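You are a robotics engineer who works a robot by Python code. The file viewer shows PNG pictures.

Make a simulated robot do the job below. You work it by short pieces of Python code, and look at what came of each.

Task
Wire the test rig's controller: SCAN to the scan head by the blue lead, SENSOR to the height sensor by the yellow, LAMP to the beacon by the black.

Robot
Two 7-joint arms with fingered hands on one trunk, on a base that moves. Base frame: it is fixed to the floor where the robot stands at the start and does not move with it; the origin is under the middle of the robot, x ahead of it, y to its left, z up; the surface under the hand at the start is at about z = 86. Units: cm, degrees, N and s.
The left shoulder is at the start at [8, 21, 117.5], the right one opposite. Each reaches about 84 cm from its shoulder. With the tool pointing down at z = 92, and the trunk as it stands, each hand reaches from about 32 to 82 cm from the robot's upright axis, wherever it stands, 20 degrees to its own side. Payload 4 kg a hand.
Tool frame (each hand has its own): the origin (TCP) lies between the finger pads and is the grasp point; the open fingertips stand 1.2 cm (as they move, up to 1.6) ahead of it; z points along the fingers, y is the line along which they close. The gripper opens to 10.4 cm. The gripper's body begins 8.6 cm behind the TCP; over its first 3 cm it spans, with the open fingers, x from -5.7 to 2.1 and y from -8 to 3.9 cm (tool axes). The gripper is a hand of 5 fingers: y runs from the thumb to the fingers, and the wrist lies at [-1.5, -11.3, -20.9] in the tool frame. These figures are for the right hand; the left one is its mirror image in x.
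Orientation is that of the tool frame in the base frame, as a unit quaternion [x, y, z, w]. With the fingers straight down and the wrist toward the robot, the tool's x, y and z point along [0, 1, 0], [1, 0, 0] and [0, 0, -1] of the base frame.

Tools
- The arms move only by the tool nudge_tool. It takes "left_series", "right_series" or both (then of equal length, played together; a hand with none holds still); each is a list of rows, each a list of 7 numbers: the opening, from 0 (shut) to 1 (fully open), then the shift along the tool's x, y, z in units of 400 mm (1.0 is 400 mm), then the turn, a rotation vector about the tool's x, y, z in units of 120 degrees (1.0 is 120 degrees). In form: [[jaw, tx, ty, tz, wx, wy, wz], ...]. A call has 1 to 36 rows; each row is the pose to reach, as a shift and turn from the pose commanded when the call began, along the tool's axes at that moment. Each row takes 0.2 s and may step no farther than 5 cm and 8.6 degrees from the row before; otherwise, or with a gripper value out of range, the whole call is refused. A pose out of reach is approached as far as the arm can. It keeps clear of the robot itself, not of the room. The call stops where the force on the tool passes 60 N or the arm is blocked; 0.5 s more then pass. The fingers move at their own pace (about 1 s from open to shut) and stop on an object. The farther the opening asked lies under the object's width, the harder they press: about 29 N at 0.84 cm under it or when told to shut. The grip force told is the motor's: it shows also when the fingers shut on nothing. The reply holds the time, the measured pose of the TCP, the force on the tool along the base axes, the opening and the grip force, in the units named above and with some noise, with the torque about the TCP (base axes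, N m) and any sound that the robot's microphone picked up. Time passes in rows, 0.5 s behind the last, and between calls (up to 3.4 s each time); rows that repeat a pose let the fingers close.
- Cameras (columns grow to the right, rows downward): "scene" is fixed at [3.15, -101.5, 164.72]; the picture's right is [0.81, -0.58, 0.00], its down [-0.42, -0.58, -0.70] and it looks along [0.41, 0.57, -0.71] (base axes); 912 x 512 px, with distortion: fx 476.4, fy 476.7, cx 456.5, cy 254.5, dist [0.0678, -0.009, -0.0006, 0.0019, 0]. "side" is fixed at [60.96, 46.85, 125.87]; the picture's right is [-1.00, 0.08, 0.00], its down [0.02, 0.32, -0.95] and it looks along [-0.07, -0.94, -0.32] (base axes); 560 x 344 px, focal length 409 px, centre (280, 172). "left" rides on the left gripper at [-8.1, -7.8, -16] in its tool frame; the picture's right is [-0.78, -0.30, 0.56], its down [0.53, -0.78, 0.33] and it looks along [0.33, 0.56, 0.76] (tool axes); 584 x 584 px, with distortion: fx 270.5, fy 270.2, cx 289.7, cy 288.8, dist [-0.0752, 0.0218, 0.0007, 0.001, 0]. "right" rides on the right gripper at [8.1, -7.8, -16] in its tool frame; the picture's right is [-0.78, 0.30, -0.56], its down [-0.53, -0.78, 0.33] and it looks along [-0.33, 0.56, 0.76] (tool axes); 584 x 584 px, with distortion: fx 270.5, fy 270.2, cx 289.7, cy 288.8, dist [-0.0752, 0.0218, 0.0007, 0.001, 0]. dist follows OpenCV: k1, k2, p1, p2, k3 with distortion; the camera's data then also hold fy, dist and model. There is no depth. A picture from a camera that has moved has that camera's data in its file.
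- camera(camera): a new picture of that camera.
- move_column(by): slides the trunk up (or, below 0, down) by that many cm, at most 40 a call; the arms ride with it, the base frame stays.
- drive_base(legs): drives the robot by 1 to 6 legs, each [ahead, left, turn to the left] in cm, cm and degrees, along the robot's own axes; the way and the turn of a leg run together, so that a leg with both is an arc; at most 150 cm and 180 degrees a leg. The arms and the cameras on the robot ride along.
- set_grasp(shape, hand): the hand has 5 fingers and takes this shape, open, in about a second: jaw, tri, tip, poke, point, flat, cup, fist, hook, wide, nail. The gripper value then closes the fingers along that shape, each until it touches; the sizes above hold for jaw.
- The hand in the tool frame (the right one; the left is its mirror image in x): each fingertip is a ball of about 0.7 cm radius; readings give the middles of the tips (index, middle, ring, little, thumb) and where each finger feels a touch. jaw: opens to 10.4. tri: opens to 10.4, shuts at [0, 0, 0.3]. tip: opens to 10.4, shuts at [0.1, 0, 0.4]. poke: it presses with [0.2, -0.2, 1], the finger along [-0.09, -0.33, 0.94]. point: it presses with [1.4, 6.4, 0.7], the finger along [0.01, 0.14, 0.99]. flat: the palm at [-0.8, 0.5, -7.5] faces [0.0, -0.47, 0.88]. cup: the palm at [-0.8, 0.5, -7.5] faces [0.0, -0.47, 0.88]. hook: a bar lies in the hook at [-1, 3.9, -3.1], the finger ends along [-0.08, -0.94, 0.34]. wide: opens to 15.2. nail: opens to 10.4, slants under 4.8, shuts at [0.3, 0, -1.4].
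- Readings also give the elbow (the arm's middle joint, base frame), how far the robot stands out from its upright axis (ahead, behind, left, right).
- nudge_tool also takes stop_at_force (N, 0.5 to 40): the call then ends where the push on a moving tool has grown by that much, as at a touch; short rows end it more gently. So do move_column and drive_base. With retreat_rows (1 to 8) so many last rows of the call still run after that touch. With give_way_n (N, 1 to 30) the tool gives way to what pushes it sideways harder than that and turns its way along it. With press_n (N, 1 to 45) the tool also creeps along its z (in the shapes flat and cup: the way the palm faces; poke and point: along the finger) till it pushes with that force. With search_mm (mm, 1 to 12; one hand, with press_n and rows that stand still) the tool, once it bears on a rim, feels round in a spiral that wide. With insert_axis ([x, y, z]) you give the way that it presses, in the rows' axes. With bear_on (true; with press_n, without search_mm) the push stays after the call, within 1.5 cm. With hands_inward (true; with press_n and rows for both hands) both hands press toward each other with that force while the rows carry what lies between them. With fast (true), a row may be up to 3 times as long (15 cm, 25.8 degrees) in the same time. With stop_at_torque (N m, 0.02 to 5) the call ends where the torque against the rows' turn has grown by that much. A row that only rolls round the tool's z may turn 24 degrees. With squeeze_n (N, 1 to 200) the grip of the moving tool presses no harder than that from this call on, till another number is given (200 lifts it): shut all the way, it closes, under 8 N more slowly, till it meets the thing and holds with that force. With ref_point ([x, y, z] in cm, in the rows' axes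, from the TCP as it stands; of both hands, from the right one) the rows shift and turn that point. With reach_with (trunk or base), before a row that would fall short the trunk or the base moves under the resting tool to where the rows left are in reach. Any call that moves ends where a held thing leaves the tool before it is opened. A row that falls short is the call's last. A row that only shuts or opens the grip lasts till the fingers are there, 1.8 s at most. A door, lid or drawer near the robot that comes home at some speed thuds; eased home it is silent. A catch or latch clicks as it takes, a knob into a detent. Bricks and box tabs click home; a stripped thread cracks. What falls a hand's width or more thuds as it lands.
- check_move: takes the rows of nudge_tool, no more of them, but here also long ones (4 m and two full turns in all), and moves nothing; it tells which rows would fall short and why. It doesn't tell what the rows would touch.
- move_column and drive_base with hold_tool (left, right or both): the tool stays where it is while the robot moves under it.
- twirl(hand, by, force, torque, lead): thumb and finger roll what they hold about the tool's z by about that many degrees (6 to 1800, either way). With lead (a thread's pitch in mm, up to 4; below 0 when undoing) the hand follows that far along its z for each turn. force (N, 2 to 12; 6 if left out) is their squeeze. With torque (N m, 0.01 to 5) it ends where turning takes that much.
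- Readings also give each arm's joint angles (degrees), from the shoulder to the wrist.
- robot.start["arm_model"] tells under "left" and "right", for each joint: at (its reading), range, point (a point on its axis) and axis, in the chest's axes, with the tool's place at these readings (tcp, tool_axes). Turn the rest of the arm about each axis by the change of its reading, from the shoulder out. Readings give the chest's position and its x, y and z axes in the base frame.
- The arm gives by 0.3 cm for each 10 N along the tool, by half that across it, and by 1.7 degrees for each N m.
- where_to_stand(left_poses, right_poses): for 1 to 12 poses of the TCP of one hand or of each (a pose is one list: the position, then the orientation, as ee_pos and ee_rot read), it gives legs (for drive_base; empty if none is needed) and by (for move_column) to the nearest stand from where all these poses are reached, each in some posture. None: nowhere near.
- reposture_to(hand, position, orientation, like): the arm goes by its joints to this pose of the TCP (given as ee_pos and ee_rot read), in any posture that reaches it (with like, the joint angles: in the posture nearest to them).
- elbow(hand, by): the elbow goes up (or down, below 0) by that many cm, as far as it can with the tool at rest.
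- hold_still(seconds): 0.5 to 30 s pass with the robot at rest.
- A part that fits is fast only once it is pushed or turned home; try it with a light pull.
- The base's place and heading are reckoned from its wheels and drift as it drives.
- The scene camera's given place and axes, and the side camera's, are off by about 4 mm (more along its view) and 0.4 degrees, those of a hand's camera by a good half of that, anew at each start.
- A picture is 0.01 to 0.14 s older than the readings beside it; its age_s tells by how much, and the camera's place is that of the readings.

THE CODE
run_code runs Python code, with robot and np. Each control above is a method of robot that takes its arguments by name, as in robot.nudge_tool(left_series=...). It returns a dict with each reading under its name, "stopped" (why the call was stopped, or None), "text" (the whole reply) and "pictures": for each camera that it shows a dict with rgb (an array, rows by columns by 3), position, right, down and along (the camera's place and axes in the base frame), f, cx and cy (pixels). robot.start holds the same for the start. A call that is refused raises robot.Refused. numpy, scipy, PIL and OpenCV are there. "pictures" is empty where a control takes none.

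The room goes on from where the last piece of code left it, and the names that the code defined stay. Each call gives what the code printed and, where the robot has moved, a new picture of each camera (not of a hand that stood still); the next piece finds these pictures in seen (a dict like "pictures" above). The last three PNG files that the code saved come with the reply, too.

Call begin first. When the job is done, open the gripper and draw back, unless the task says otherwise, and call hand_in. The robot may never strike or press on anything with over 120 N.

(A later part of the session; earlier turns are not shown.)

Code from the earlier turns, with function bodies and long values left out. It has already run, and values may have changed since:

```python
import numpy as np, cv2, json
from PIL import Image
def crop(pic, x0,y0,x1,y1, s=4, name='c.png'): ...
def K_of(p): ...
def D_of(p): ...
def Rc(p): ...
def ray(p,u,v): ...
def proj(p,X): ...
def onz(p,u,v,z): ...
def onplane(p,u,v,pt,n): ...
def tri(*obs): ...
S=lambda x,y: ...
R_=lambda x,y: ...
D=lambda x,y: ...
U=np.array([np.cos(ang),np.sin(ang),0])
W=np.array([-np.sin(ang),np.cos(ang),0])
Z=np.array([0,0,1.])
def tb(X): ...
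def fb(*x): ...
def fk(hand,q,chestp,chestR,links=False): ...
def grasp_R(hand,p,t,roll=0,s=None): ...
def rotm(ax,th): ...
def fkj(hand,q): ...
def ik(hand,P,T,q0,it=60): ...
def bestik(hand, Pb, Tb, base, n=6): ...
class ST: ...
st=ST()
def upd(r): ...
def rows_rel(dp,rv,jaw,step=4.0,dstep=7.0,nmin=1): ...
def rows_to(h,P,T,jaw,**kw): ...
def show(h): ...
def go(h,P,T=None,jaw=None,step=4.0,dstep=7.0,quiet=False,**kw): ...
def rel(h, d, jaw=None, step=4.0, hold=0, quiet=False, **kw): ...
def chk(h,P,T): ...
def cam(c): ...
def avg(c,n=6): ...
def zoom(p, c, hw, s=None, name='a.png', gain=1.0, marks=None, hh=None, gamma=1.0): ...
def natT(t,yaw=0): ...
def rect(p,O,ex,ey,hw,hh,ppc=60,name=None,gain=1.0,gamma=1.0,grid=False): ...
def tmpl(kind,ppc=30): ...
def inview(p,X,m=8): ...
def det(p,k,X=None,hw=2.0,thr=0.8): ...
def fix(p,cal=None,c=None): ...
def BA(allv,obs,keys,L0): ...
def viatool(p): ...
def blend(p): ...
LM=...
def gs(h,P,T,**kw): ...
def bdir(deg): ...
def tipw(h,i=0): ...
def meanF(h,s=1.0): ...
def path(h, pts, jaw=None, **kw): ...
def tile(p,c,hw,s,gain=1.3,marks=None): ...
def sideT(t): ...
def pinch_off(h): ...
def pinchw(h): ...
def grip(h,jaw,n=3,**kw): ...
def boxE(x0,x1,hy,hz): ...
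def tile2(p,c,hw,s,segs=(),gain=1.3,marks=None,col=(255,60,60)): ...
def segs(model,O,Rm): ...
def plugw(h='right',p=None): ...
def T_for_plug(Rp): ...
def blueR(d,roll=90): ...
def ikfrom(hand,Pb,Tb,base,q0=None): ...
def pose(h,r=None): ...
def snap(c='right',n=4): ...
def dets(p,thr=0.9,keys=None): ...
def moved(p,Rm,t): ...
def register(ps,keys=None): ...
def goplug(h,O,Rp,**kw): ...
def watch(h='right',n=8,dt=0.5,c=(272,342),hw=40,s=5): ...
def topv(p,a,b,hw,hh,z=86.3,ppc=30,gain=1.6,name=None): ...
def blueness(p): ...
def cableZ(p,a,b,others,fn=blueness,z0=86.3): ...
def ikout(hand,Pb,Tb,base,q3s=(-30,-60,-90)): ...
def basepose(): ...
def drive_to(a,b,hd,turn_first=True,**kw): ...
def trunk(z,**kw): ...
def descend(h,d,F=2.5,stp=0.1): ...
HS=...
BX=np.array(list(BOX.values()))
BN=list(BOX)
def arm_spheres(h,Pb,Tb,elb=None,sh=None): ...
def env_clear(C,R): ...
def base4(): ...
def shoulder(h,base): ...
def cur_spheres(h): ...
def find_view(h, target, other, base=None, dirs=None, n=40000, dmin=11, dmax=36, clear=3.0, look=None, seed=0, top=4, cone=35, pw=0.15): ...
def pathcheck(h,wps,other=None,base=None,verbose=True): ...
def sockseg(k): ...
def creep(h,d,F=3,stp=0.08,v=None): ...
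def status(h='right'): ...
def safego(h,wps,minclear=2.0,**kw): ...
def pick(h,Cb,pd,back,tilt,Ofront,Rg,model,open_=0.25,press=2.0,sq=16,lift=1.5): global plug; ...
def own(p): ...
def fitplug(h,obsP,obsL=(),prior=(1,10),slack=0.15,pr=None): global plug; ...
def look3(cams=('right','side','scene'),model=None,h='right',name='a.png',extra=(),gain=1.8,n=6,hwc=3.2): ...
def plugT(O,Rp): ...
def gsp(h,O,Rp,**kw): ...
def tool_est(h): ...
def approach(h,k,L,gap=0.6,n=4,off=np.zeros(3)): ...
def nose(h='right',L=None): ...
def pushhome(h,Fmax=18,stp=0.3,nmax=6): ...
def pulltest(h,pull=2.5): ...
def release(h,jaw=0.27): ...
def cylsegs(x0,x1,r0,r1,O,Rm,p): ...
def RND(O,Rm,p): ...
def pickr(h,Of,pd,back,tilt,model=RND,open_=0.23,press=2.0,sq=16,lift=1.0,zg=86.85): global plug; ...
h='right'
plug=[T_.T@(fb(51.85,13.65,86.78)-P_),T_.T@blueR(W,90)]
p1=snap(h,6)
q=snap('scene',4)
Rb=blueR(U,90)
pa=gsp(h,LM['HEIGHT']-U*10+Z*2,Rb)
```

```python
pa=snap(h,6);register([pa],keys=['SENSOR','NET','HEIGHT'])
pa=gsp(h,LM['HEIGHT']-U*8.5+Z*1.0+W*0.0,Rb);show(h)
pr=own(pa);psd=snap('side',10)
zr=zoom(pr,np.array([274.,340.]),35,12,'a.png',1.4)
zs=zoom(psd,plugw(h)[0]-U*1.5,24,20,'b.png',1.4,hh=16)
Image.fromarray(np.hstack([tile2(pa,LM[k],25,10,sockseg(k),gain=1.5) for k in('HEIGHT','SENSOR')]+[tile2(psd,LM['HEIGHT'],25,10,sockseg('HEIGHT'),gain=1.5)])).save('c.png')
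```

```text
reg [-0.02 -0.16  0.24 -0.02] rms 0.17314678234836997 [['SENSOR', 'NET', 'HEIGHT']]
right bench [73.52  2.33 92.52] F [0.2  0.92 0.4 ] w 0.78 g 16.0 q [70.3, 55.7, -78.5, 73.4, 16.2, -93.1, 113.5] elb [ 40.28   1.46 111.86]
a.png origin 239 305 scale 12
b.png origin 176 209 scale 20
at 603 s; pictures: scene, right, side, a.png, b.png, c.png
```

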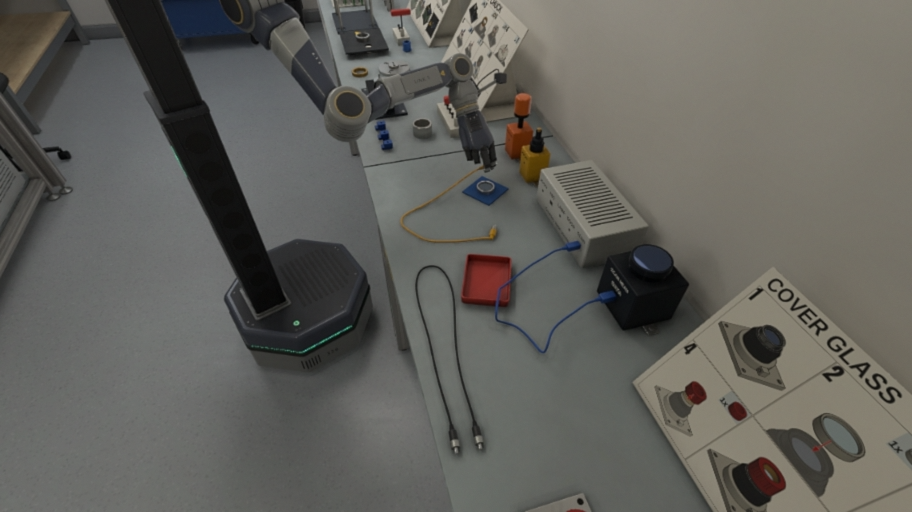

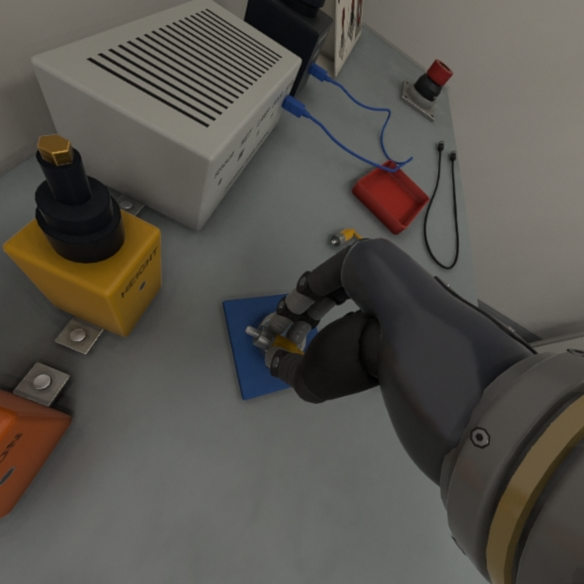

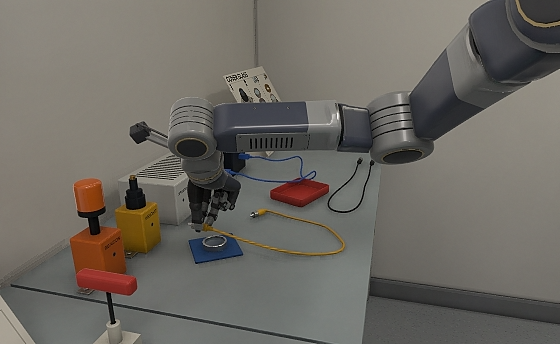

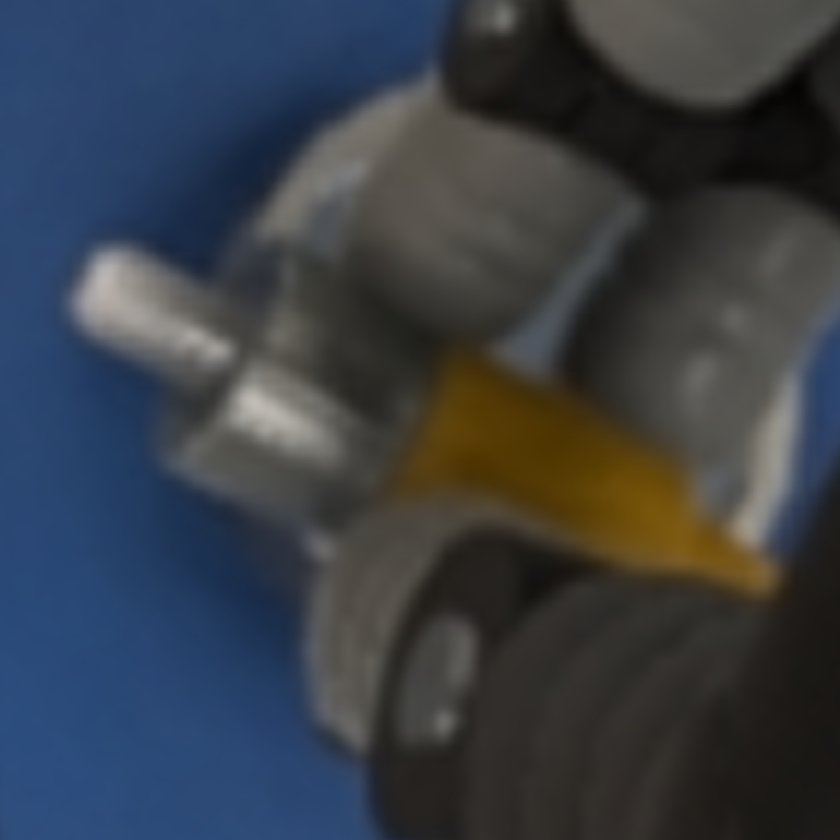

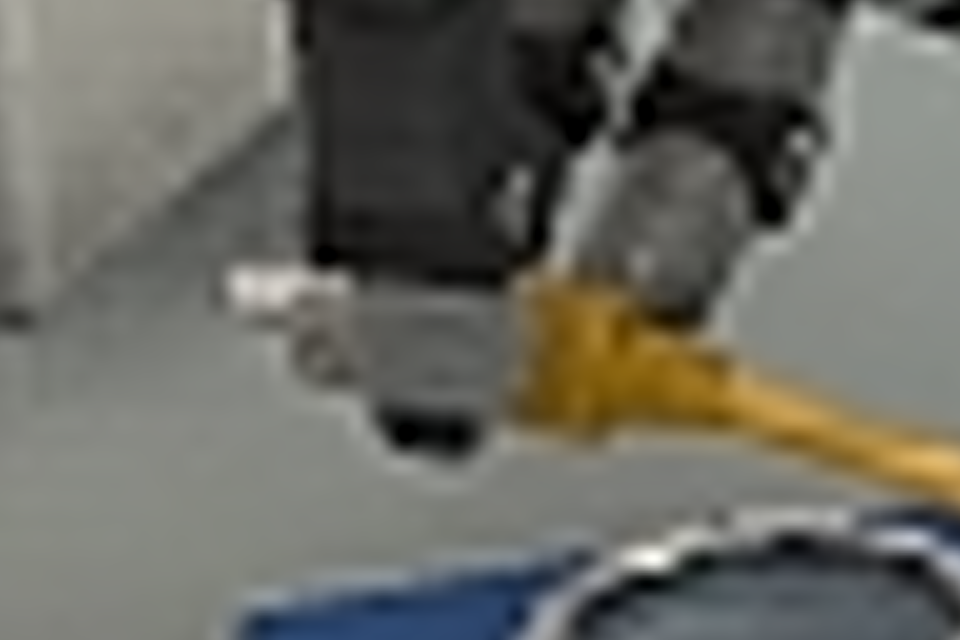

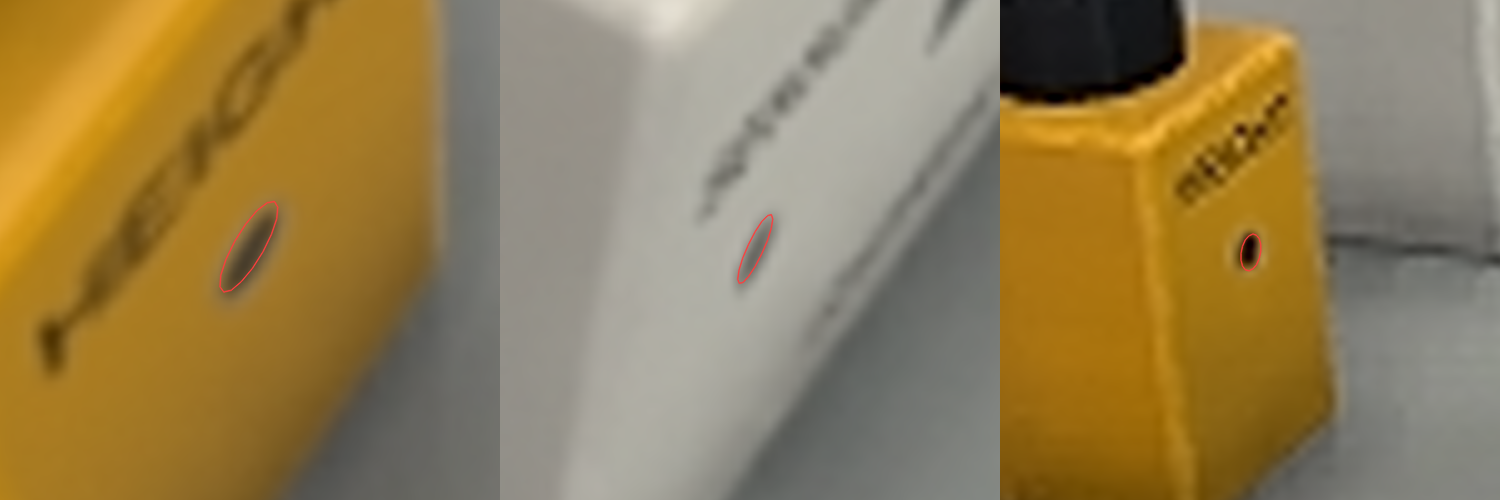

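```python
fitplug(h,[((0.95,0,0),zr(95,288)),((0,0,0),zr(220,350)),((0.95,0,0),zs(230,302))],[((0,0,0),(-4,0,0),zr(775,585)),((0,0,0),(-4,0,0),zs(590,358)),((0,0,0),(-4,0,0),zs(700,382))],prior=(0.5,6),slack=0.12)
pa=gsp(h,LM['HEIGHT']-U*6.5,Rb);show(h)
E=approach(h,'HEIGHT',0.95,gap=0.6,n=4);print(E.mean(0))
ps=look3(('right','side'),RND,gain=1.5,n=8,extra=sockseg('HEIGHT'))
```

```text
delta [-0.11 -0.04  0.01 -0.01  2.54  3.74 -0.04 -0.01  0.  ] rms 0.43886866011235476 
 [ 1.54 -0.27  0.81] [ 0.99 -0.07  0.13] [ 0.13 -0.   -0.99]
right bench [75.97  2.33 91.53] F [-0.38  0.18  0.6 ] w 0.78 g 15.9 q [61.2, 58.6, -75.0, 60.5, 18.7, -92.9, 112.9] elb [ 44.05   3.34 112.98]
[[-0.68  0.02 -0.15]
 [-0.73 -0.16 -0.01]
 [-0.96 -0.09 -0.05]
 [-0.91 -0.09  0.06]
 [-0.9  -0.13  0.04]]
[-0.84 -0.09 -0.02]
at 611 s; pictures: scene, right, side, a.png
```

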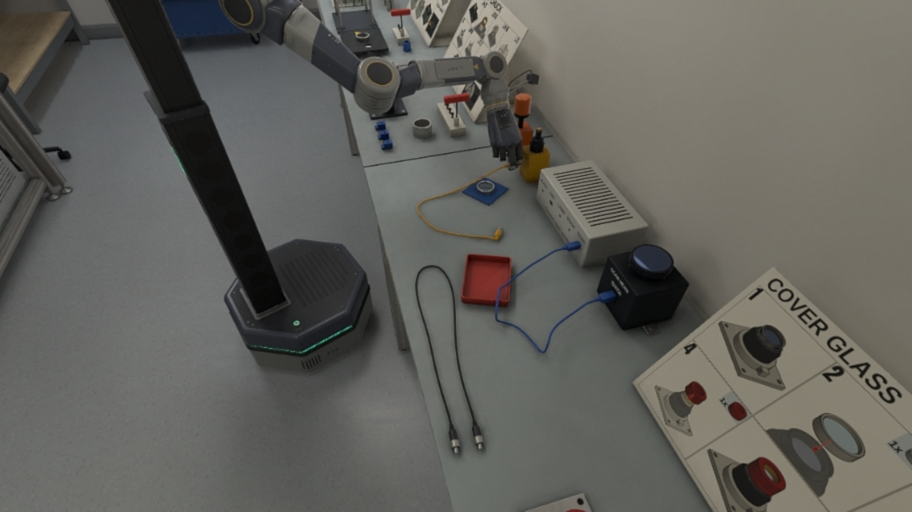

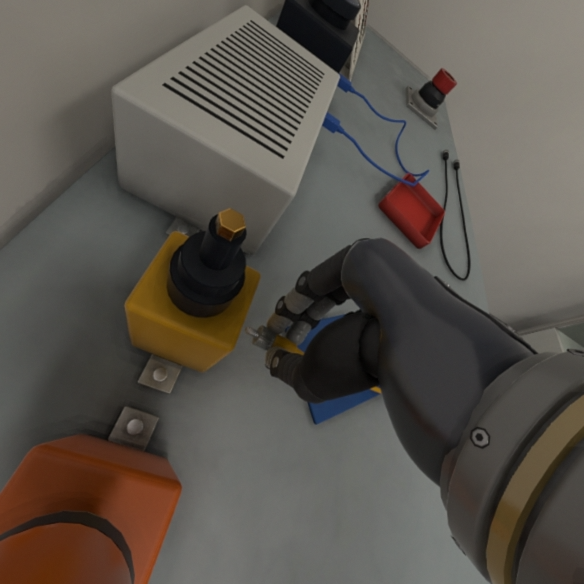

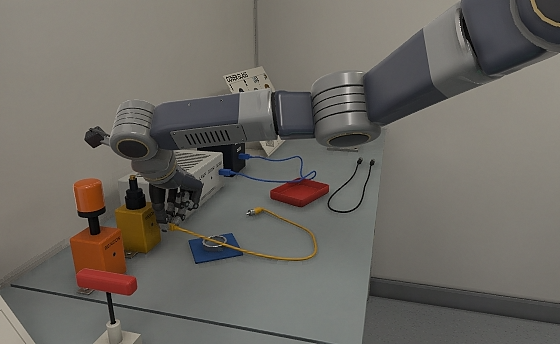

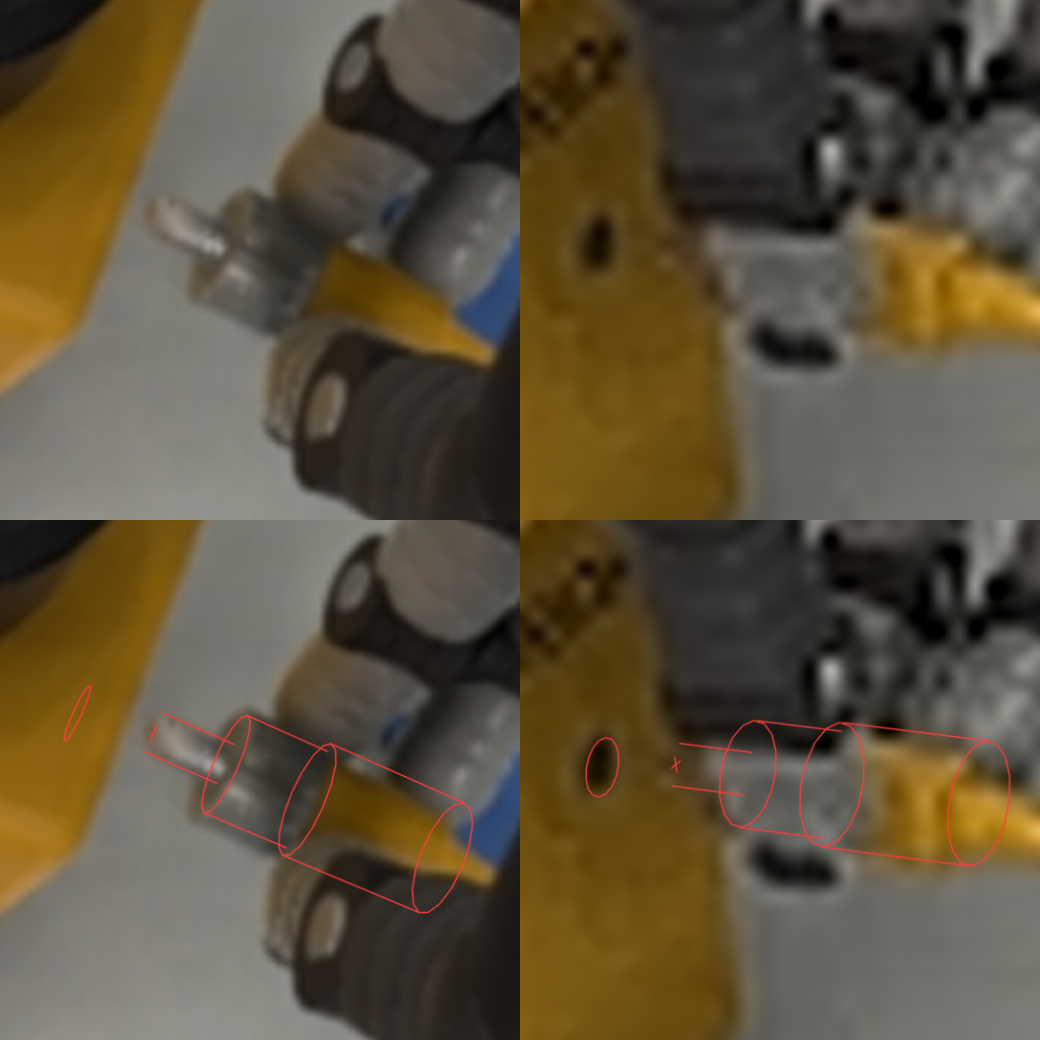

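```python
rel(h,[0,0.07,0.02],step=0.05,quiet=True);status(h)
r=creep(h,1.15,F=3);print(r['text'][-300:] if 'heard' in r['text'] else '');status(h)
ps=look3(('right','side'),RND,gain=1.6,n=6,extra=sockseg('HEIGHT'))
```

```text
F [-0.18 -0.09 -0.71] M [0.01 0.01 0.03] nose [82.9   2.37 91.14] tips [0.86 0.87 0.43] [-0.98  0.94  0.4 ] [-0.06 -1.38  0.33] w 0.77
STOPPED: stopped in row 13 (right hand): the held thing left the tool; the commanded pose is now the measured one

F [ 0.08 -0.01  0.12] M [-0.01  0.04  0.  ] nose [83.95  2.52 91.17] tips [0.85 0.22 0.38] [-0.99  0.1   0.31] [ 0.04 -0.16  0.21] w 0.03
at 616 s; pictures: scene, right, side, a.png
```

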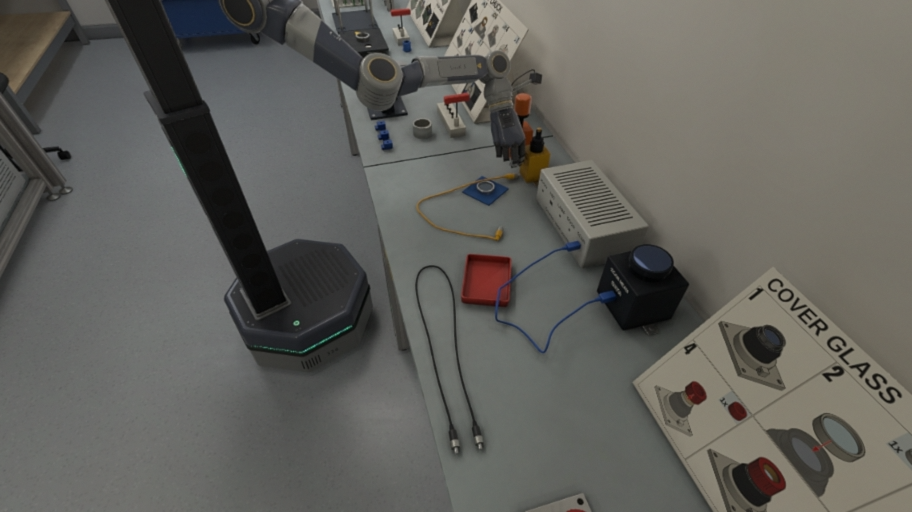

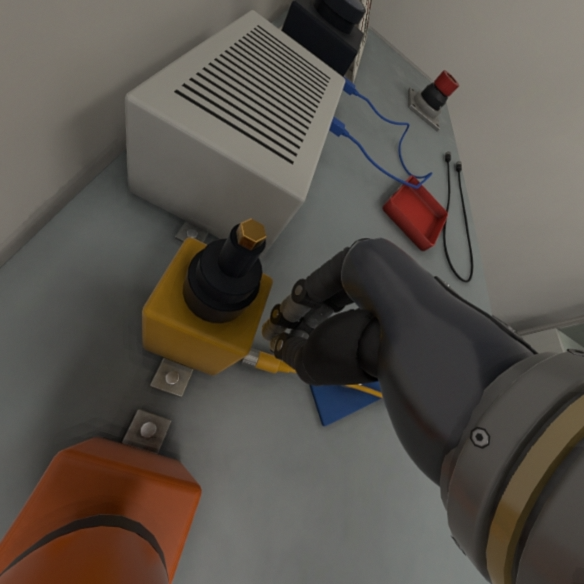

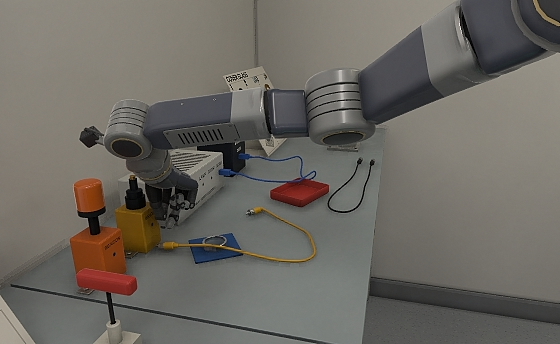

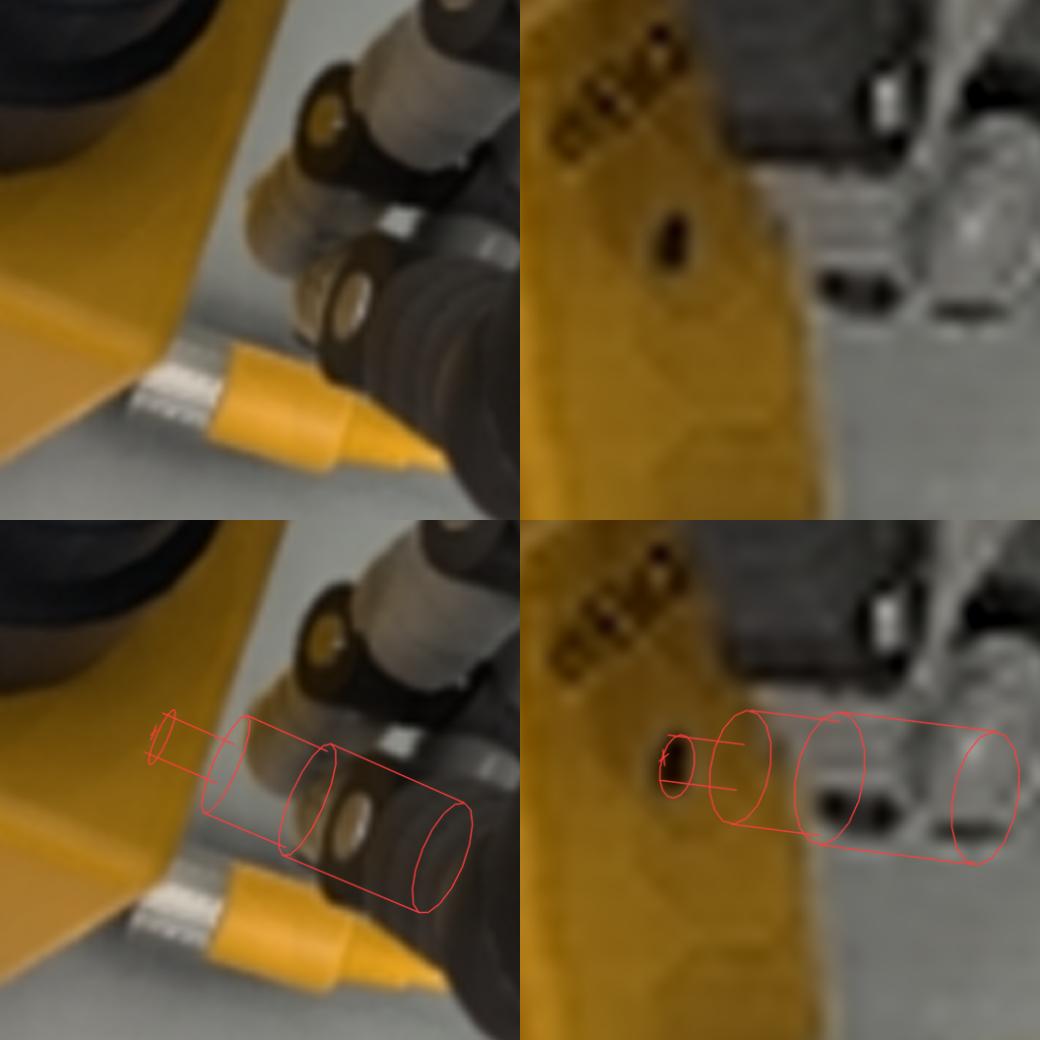

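```python
st.jaw[h]=0.1
rel(h,[-3,0,2],step=0.6,quiet=True)
p=gs(h,fb(72,0,96),grasp_R(h,U,7))
topv(p,78,2,9,8,z=86.78,ppc=50,name='b.png')
q=snap('scene',4);topv(q,68,-8,28,20,z=86.3,ppc=16,name='c.png')
```

```text
right bench [71.91 -0.05 96.02] F [ 0.44  0.26 -0.5 ] w 1.15 g 0.1 q [73.2, 58.9, -76.1, 76.4, 18.9, -98.5, 105.8] elb [ 39.59   0.14 113.55]
at 620 s; pictures: scene, right, side, b.png, c.png
```

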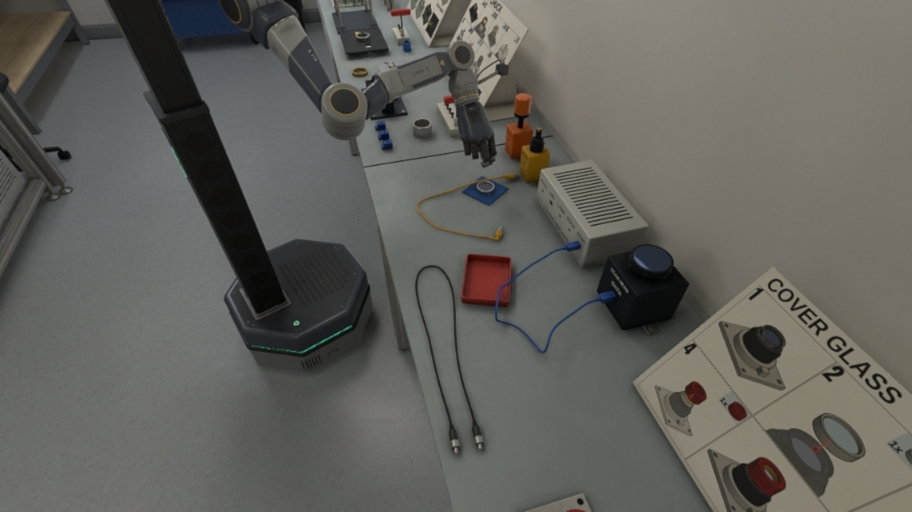

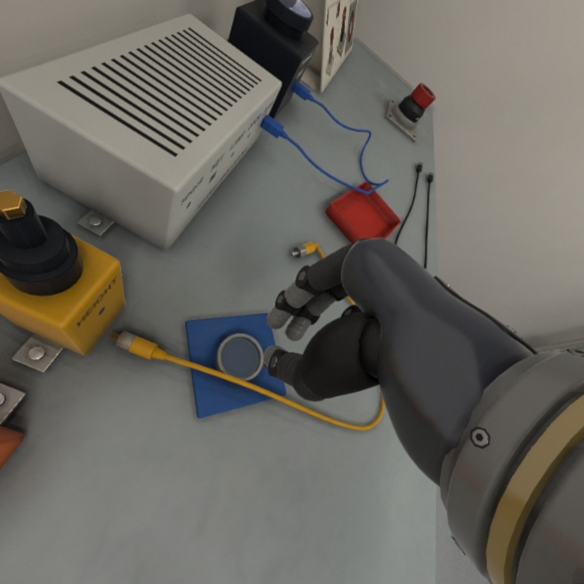

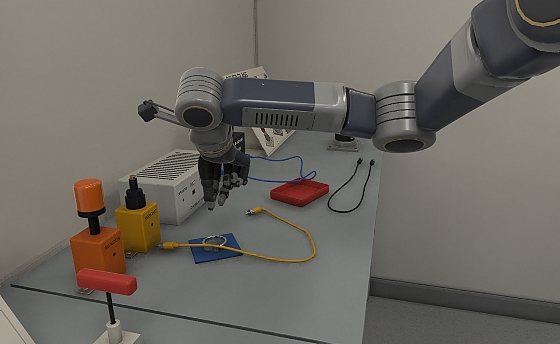

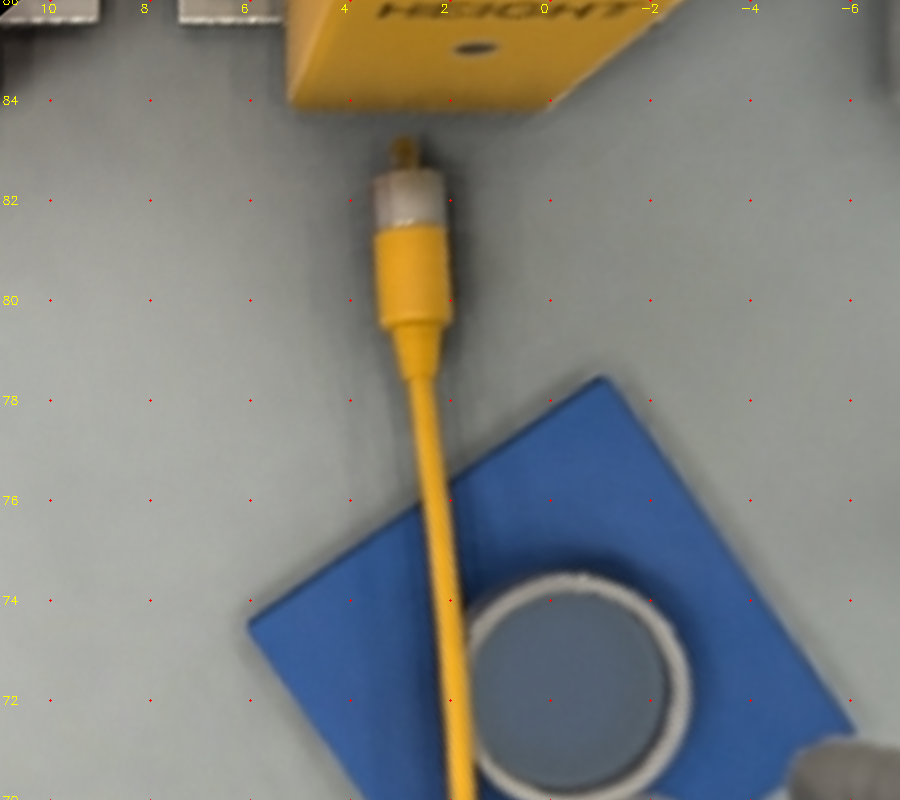

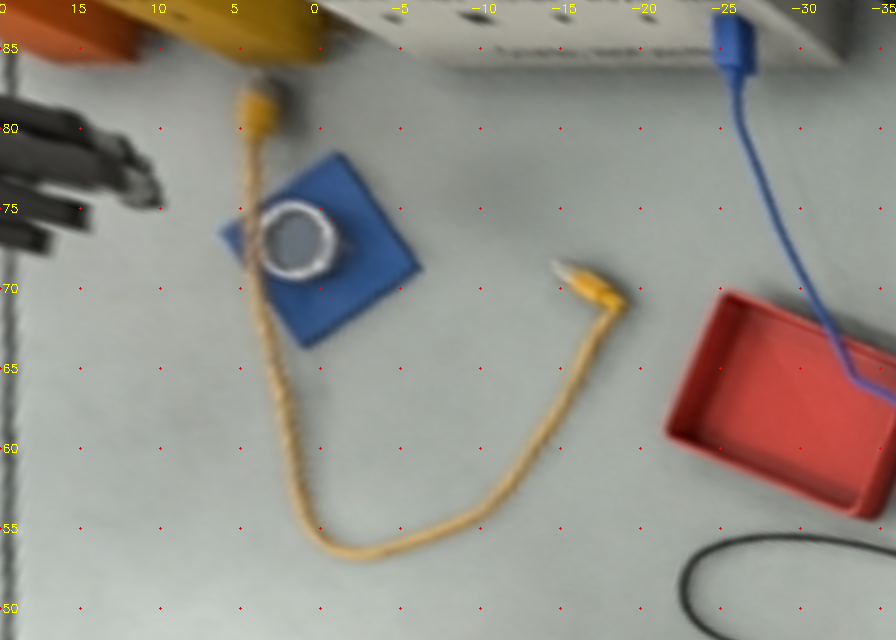

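```python
go(h,fb(66,-8,97),grasp_R(h,bdir(30),5),quiet=True)
drive_to(11.5,26,20);show(h)
r=upd(robot.set_grasp(shape='nail',hand='right'))
print(r['right_fingertips'],r['right_width'])
for j in(0.45,0.3,0.24,0.14,0.0):
    grip(h,j,n=4,squeeze_n=5)
st.jaw[h]=0.25
p=gs(h,fb(66,-21,94),grasp_R(h,bdir(58),0))
register([p],keys=['SENSOR','NET','LAMP','DOOR','HEIGHT'])
p=snap(h,6)
topv(p,70,-16,5,4,z=86.78,ppc=80,name='b.png')
```

```text
base [11.21 26.08 20.13] chest z 129.07
right bench [ 66.09 -21.69  96.87] F [ 0.37  0.45 -0.6 ] w 1.15 g 0.1 q [101.4, 60.9, -83.8, 88.6, 29.1, -75.1, 68.7] elb [ 27.95 -17.74 114.24]
[[0.1, 5.46, 0.38], [-0.93, -0.42, -4.4], [-2.58, -0.72, -5.52], [-3.71, -0.88, -6.22], [-0.07, -5.88, 0.2]] 9.42
w 4.54 g 0.0 tips [0.07, 3.07, -1.43] [-0.83, -0.34, -4.7] [0.1, -3.15, -1.43] touch None F [ 0.2  -0.12 -0.12]
w 3.18 g 0.1 tips [0.23, 2.28, -1.39] [-0.83, -0.34, -4.7] [0.19, -2.27, -1.44] touch None F [-0.1   0.25 -0.05]
w 2.42 g 0.0 tips [0.21, 1.97, -1.32] [-0.85, -0.47, -4.77] [0.13, -2.02, -1.48] touch None F [-0.11 -0.01  0.18]
w 1.48 g 0.2 tips [0.3, 1.5, -1.34] [-0.85, -0.47, -4.77] [0.31, -1.48, -1.5] touch None F [-0.05 -0.2  -0.07]
w 0.0 g 5.3 tips [0.46, 0.38, -1.32] [-0.9, -0.36, -5.34] [0.33, -0.71, -1.48] touch None F [-0.04  0.03 -0.09]
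right bench [ 66.05 -21.17  94.15] F [-0.64  0.3   0.3 ] w 2.55 g 0.0 q [106.5, 62.6, -90.3, 85.5, 40.9, -56.9, 38.3] elb [ 25.43 -18.5  115.32]
reg [ 0.05  0.21  0.13 -0.01] rms 0.07476434175574313 [['SENSOR', 'NET', 'LAMP', 'DOOR']]
at 634 s; pictures: scene, right, left, side, b.png
```

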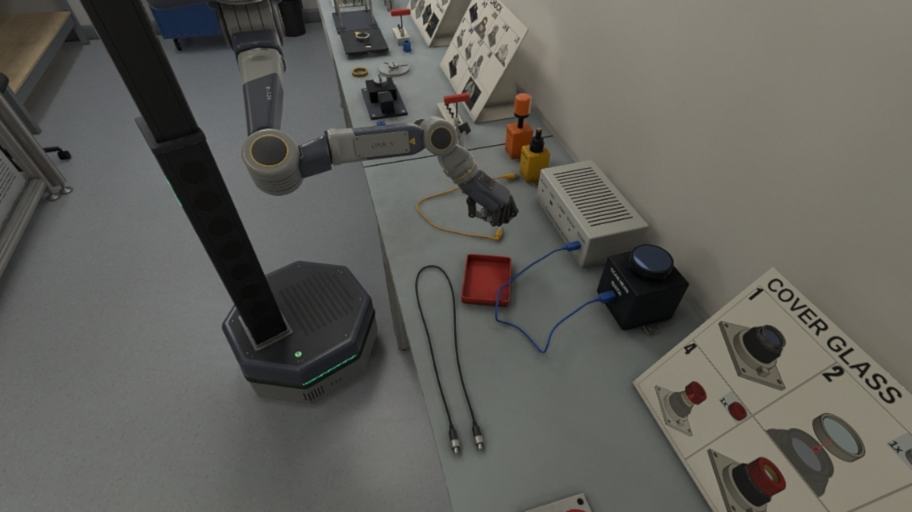

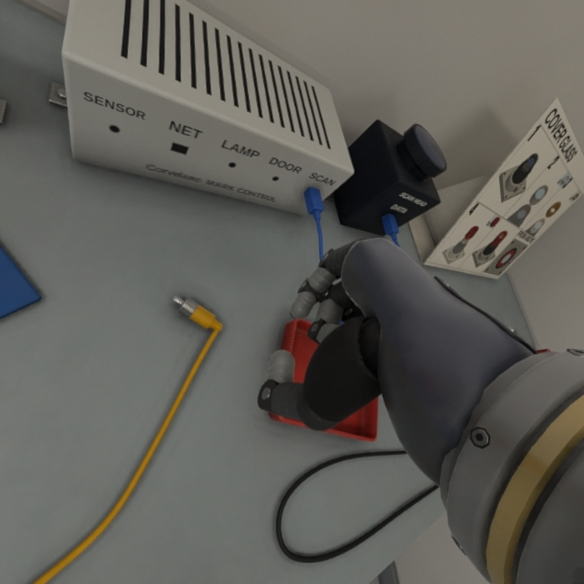

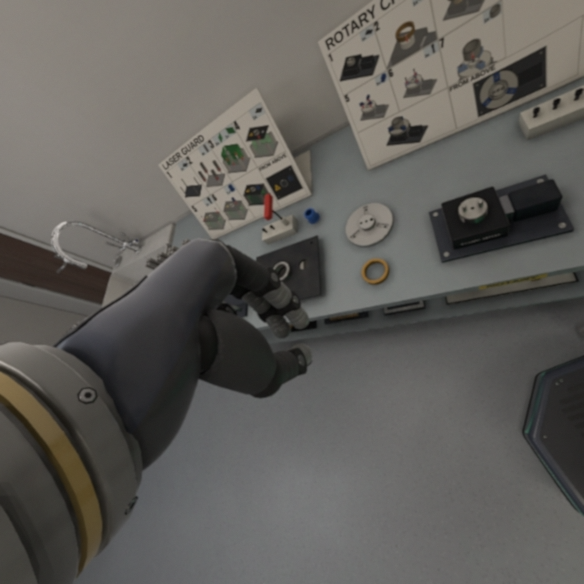

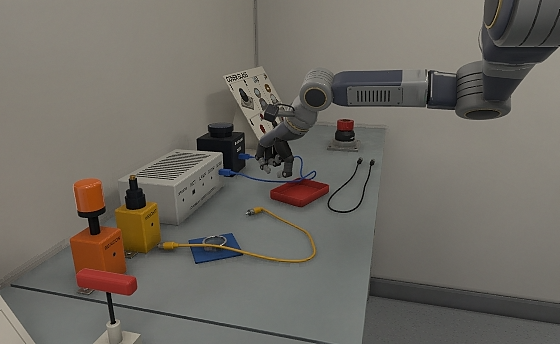

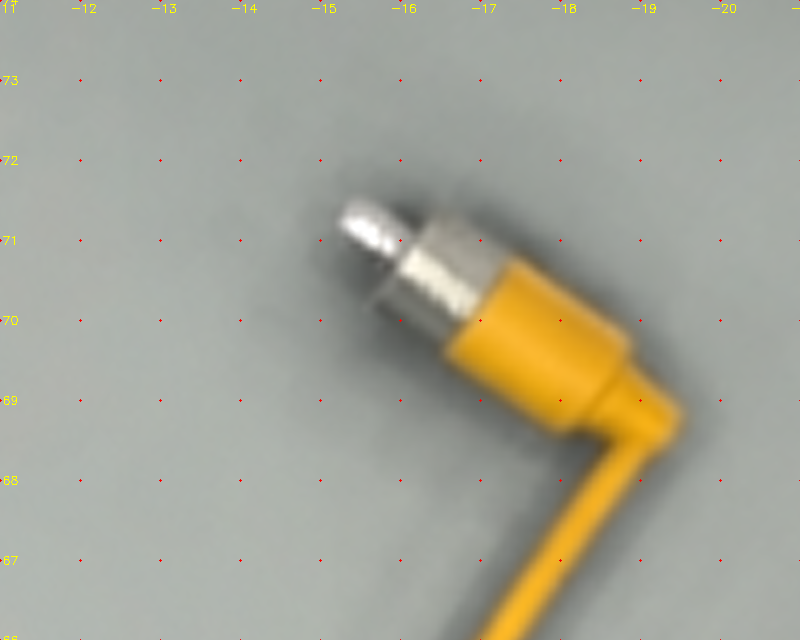

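```python
P_,T_=pose(h);psd=snap('side',10)
Image.fromarray(np.hstack([tile2(psd,P_+Z*2,30,12,gain=1.8),tile2(own(p),P_+Z*1.5,60,6,gain=1.8)])).save('a.png')
print(HS); print(dict(zip(BN,BX.tolist())))
```

```text
[[  0.    0.    0.    1.7]
 [ -1.    2.3  -3.5   2.6]
 [ -3.5   1.5  -5.5   2.6]
 [  0.   -2.8  -3.3   1.5]
 [  0.   -3.8  -7.    2.2]
 [ -1.7   0.3  -9.    4.1]
 [ -1.5  -4.  -12.    4.2]
 [ -1.5  -7.  -15.3   4.5]
 [ -1.5 -11.3 -20.9   5.8]
 [  8.4  -8.3 -16.7   2.6]
 [  4.5  -8.8 -17.8   1.8]]
{'table': [42.6, 100.0, -130.0, 160.0, 82.0, 86.05], 'ctl': [83.8, 97.5, -32.9, -7.0, 86.0, 96.0], 'head': [83.8, 94.5, -50.2, -39.7, 86.0, 97.0], 'lens': [85.5, 93.0, -48.7, -41.3, 97.0, 100.0], 'hs': [83.8, 89.8, -0.4, 5.4, 86.0, 94.2], 'hs2': [85.0, 88.6, 0.7, 4.3, 94.0, 100.6], 'bc': [83.8, 89.8, 11.0, 17.0, 86.0, 94.2], 'bc2': [84.6, 89.0, 11.8, 16.2, 94.0, 103.7], 'wall': [98.5, 110.0, -200.0, 200.0, 0.0, 250.0], 'tray': [55.0, 69.6, -38.6, -22.8, 86.0, 88.2], 'pad': [66.0, 78.5, -6.5, 6.2, 86.0, 87.7], 'post1': [80.0, 99.0, -105.0, -61.0, 86.0, 95.0], 'post1b': [85.0, 99.0, -105.0, -61.0, 95.0, 113.0], 'post2': [72.0, 99.0, 29.0, 75.0, 86.0, 113.0], 'thandle': [63.0, 72.0, 24.0, 46.0, 86.0, 101.0], 'left_items': [46.0, 64.0, 25.0, 80.0, 86.0, 96.0], 'fixture': [47.0, 62.0, -103.0, -86.0, 86.0, 97.0]}
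at 634 s; pictures: a.png
```

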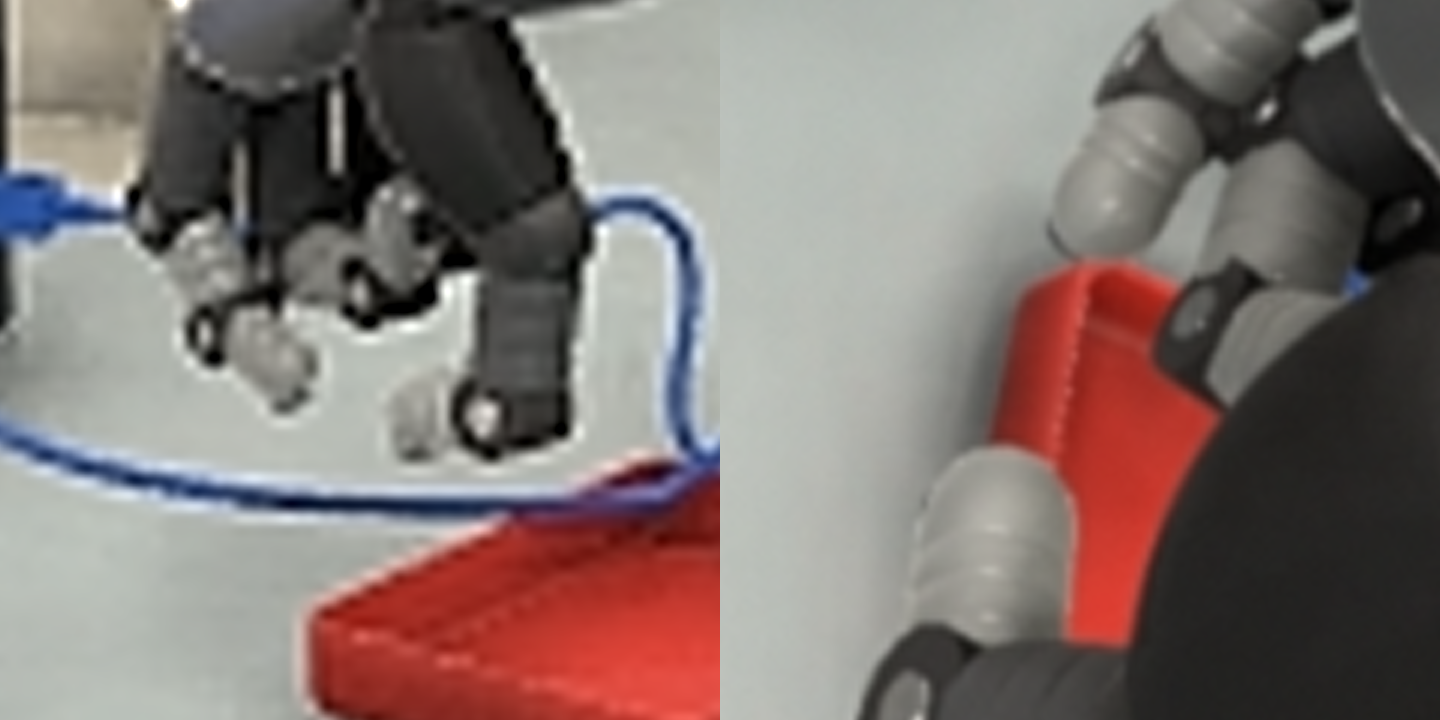

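```python
pd=bdir(53.3);Y1=fb(70.85,-16.05,86.78)
def pickn(h,Of,pd,back,tilt=0,model=RND,open_=0.25,press=3.0,sq0=5,lift=1.0):
    global plug
    Rg=blueR(pd,90);Tp=grasp_R(h,pd,tilt);G=Of-pd*back;G[2]=86.8;po=np.array([0.25 if h=='right' else -0.25,0,-1.4])
    st.jaw[h]=open_;go(h,G+Z*2.2-Tp@po,Tp,quiet=True);upd(robot.hold_still(seconds=0.5))
    e=G+Z*2.2-Tp@po-pose(h)[0];print('err',tb(e))
    path(h,[(e*[.5,.5,0]-Z*2.0)*k/10 for k in range(1,11)],stop_at_force=2.5)
    dn=(Tp.T@-Z).tolist()
    grip(h,open_,n=6,press_n=press,insert_axis=dn);show(h);p0=own(snap(h))
    grip(h,0,n=8,press_n=press,insert_axis=dn,squeeze_n=sq0);show(h)
    p1=own(snap(h))
    P_,T_=pose(h);plug=[T_.T@(Of-P_),T_.T@Rg];print(plug[0])
    rel(h,[0,0,lift],step=0.3,quiet=True);print(meanF(h,1.5),st.r[h+'_fingertips'],st.r.get(h+'_touch'));p2=own(snap(h))
    Image.fromarray(np.hstack([tile2(p0,Of,45,6,model(Of,Rg,p0),gain=1.5),tile2(p1,Of,45,6,model(Of,Rg,p1),gain=1.5),tile2(p2,plugw(h)[0],45,6,model(*plugw(h),p2),gain=1.5)])).save('b.png')
Tp=grasp_R(h,pd,0);print(pathcheck(h,[(fb(69.6,-17.7,88),Tp),(fb(69.6,-17.7,85.5),Tp)]))
pickn(h,Y1,pd,1.9)
ps=look3(('right','side'),RND,gain=1.6,n=6)
```

```text
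to [ 70. -18.  88.] env 0.3 (0, 'table') arm 49.1 margin 4 err 0.00 q [ 96.  55. -89.  76.  28. -55.  49.]
to [ 70. -18.  86.] env -1.7 (0, 'table') arm 48.8 margin 12 err 0.00 q [ 95.  52. -90.  72.  26. -52.  49.]
[[np.float64(0.2500000000000029), (0, 'table'), np.float64(49.07596011099428), np.float64(4.1431135100562955), np.float64(2.5674209012750282e-14)], [np.float64(-1.7), (0, 'table'), np.float64(48.84992908070936), np.float64(11.859466677067815), np.float64(1.6115446068998263e-14)]]
right bench [ 69.58 -17.43  87.32] F [-0.94 -0.33  0.9 ] w 2.55 g 0.0 q [96.4, 54.8, -91.5, 76.6, 27.4, -54.5, 51.5] elb [ 29.67 -15.81 111.81]
   err 0.45 cm 0.2 deg
err [-0.03 -0.32  0.23]
w 2.56 g 0.0 tips [0.18, 2.0, -1.35] [-0.86, -0.45, -4.68] [0.16, -2.12, -1.5] touch [[0.55, 1.64, -0.73], None, None, None, [0.16, -2.09, -0.63]] F [-0.26 -0.47  1.92]
right bench [ 69.56 -17.83  85.35] F [-0.18 -0.38  2.4 ] w 2.56 g 0.0 q [96.2, 52.7, -92.0, 73.6, 25.4, -51.4, 51.4] elb [ 29.52 -15.11 111.09]
w 0.99 g 5.5 tips [0.38, 1.07, -1.37] [-0.83, -0.48, -5.59] [0.32, -1.42, -1.47] touch [[0.56, 1.08, -1.11], None, None, None, [0.29, -0.82, -1.47]] F [ 0.6  -0.66  3.01]
right bench [ 69.56 -17.91  85.18] F [ 0.07 -0.5   3.6 ] w 0.99 g 5.5 q [96.1, 52.7, -91.9, 73.4, 25.4, -51.3, 51.3] elb [ 29.52 -15.11 111.09]
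[ 2.27 -0.07 -1.59]
[-0.02  0.09 -0.1 ] [[0.38, 1.07, -1.37], [-0.8, -0.32, -5.73], [-2.45, -0.53, -6.34], [-3.65, -0.62, -6.95], [0.32, -1.42, -1.47]] [[0.41, 0.61, -1.44], None, None, None, [0.34, -0.79, -1.5]]
at 645 s; pictures: scene, right, side, b.png, a.png
```

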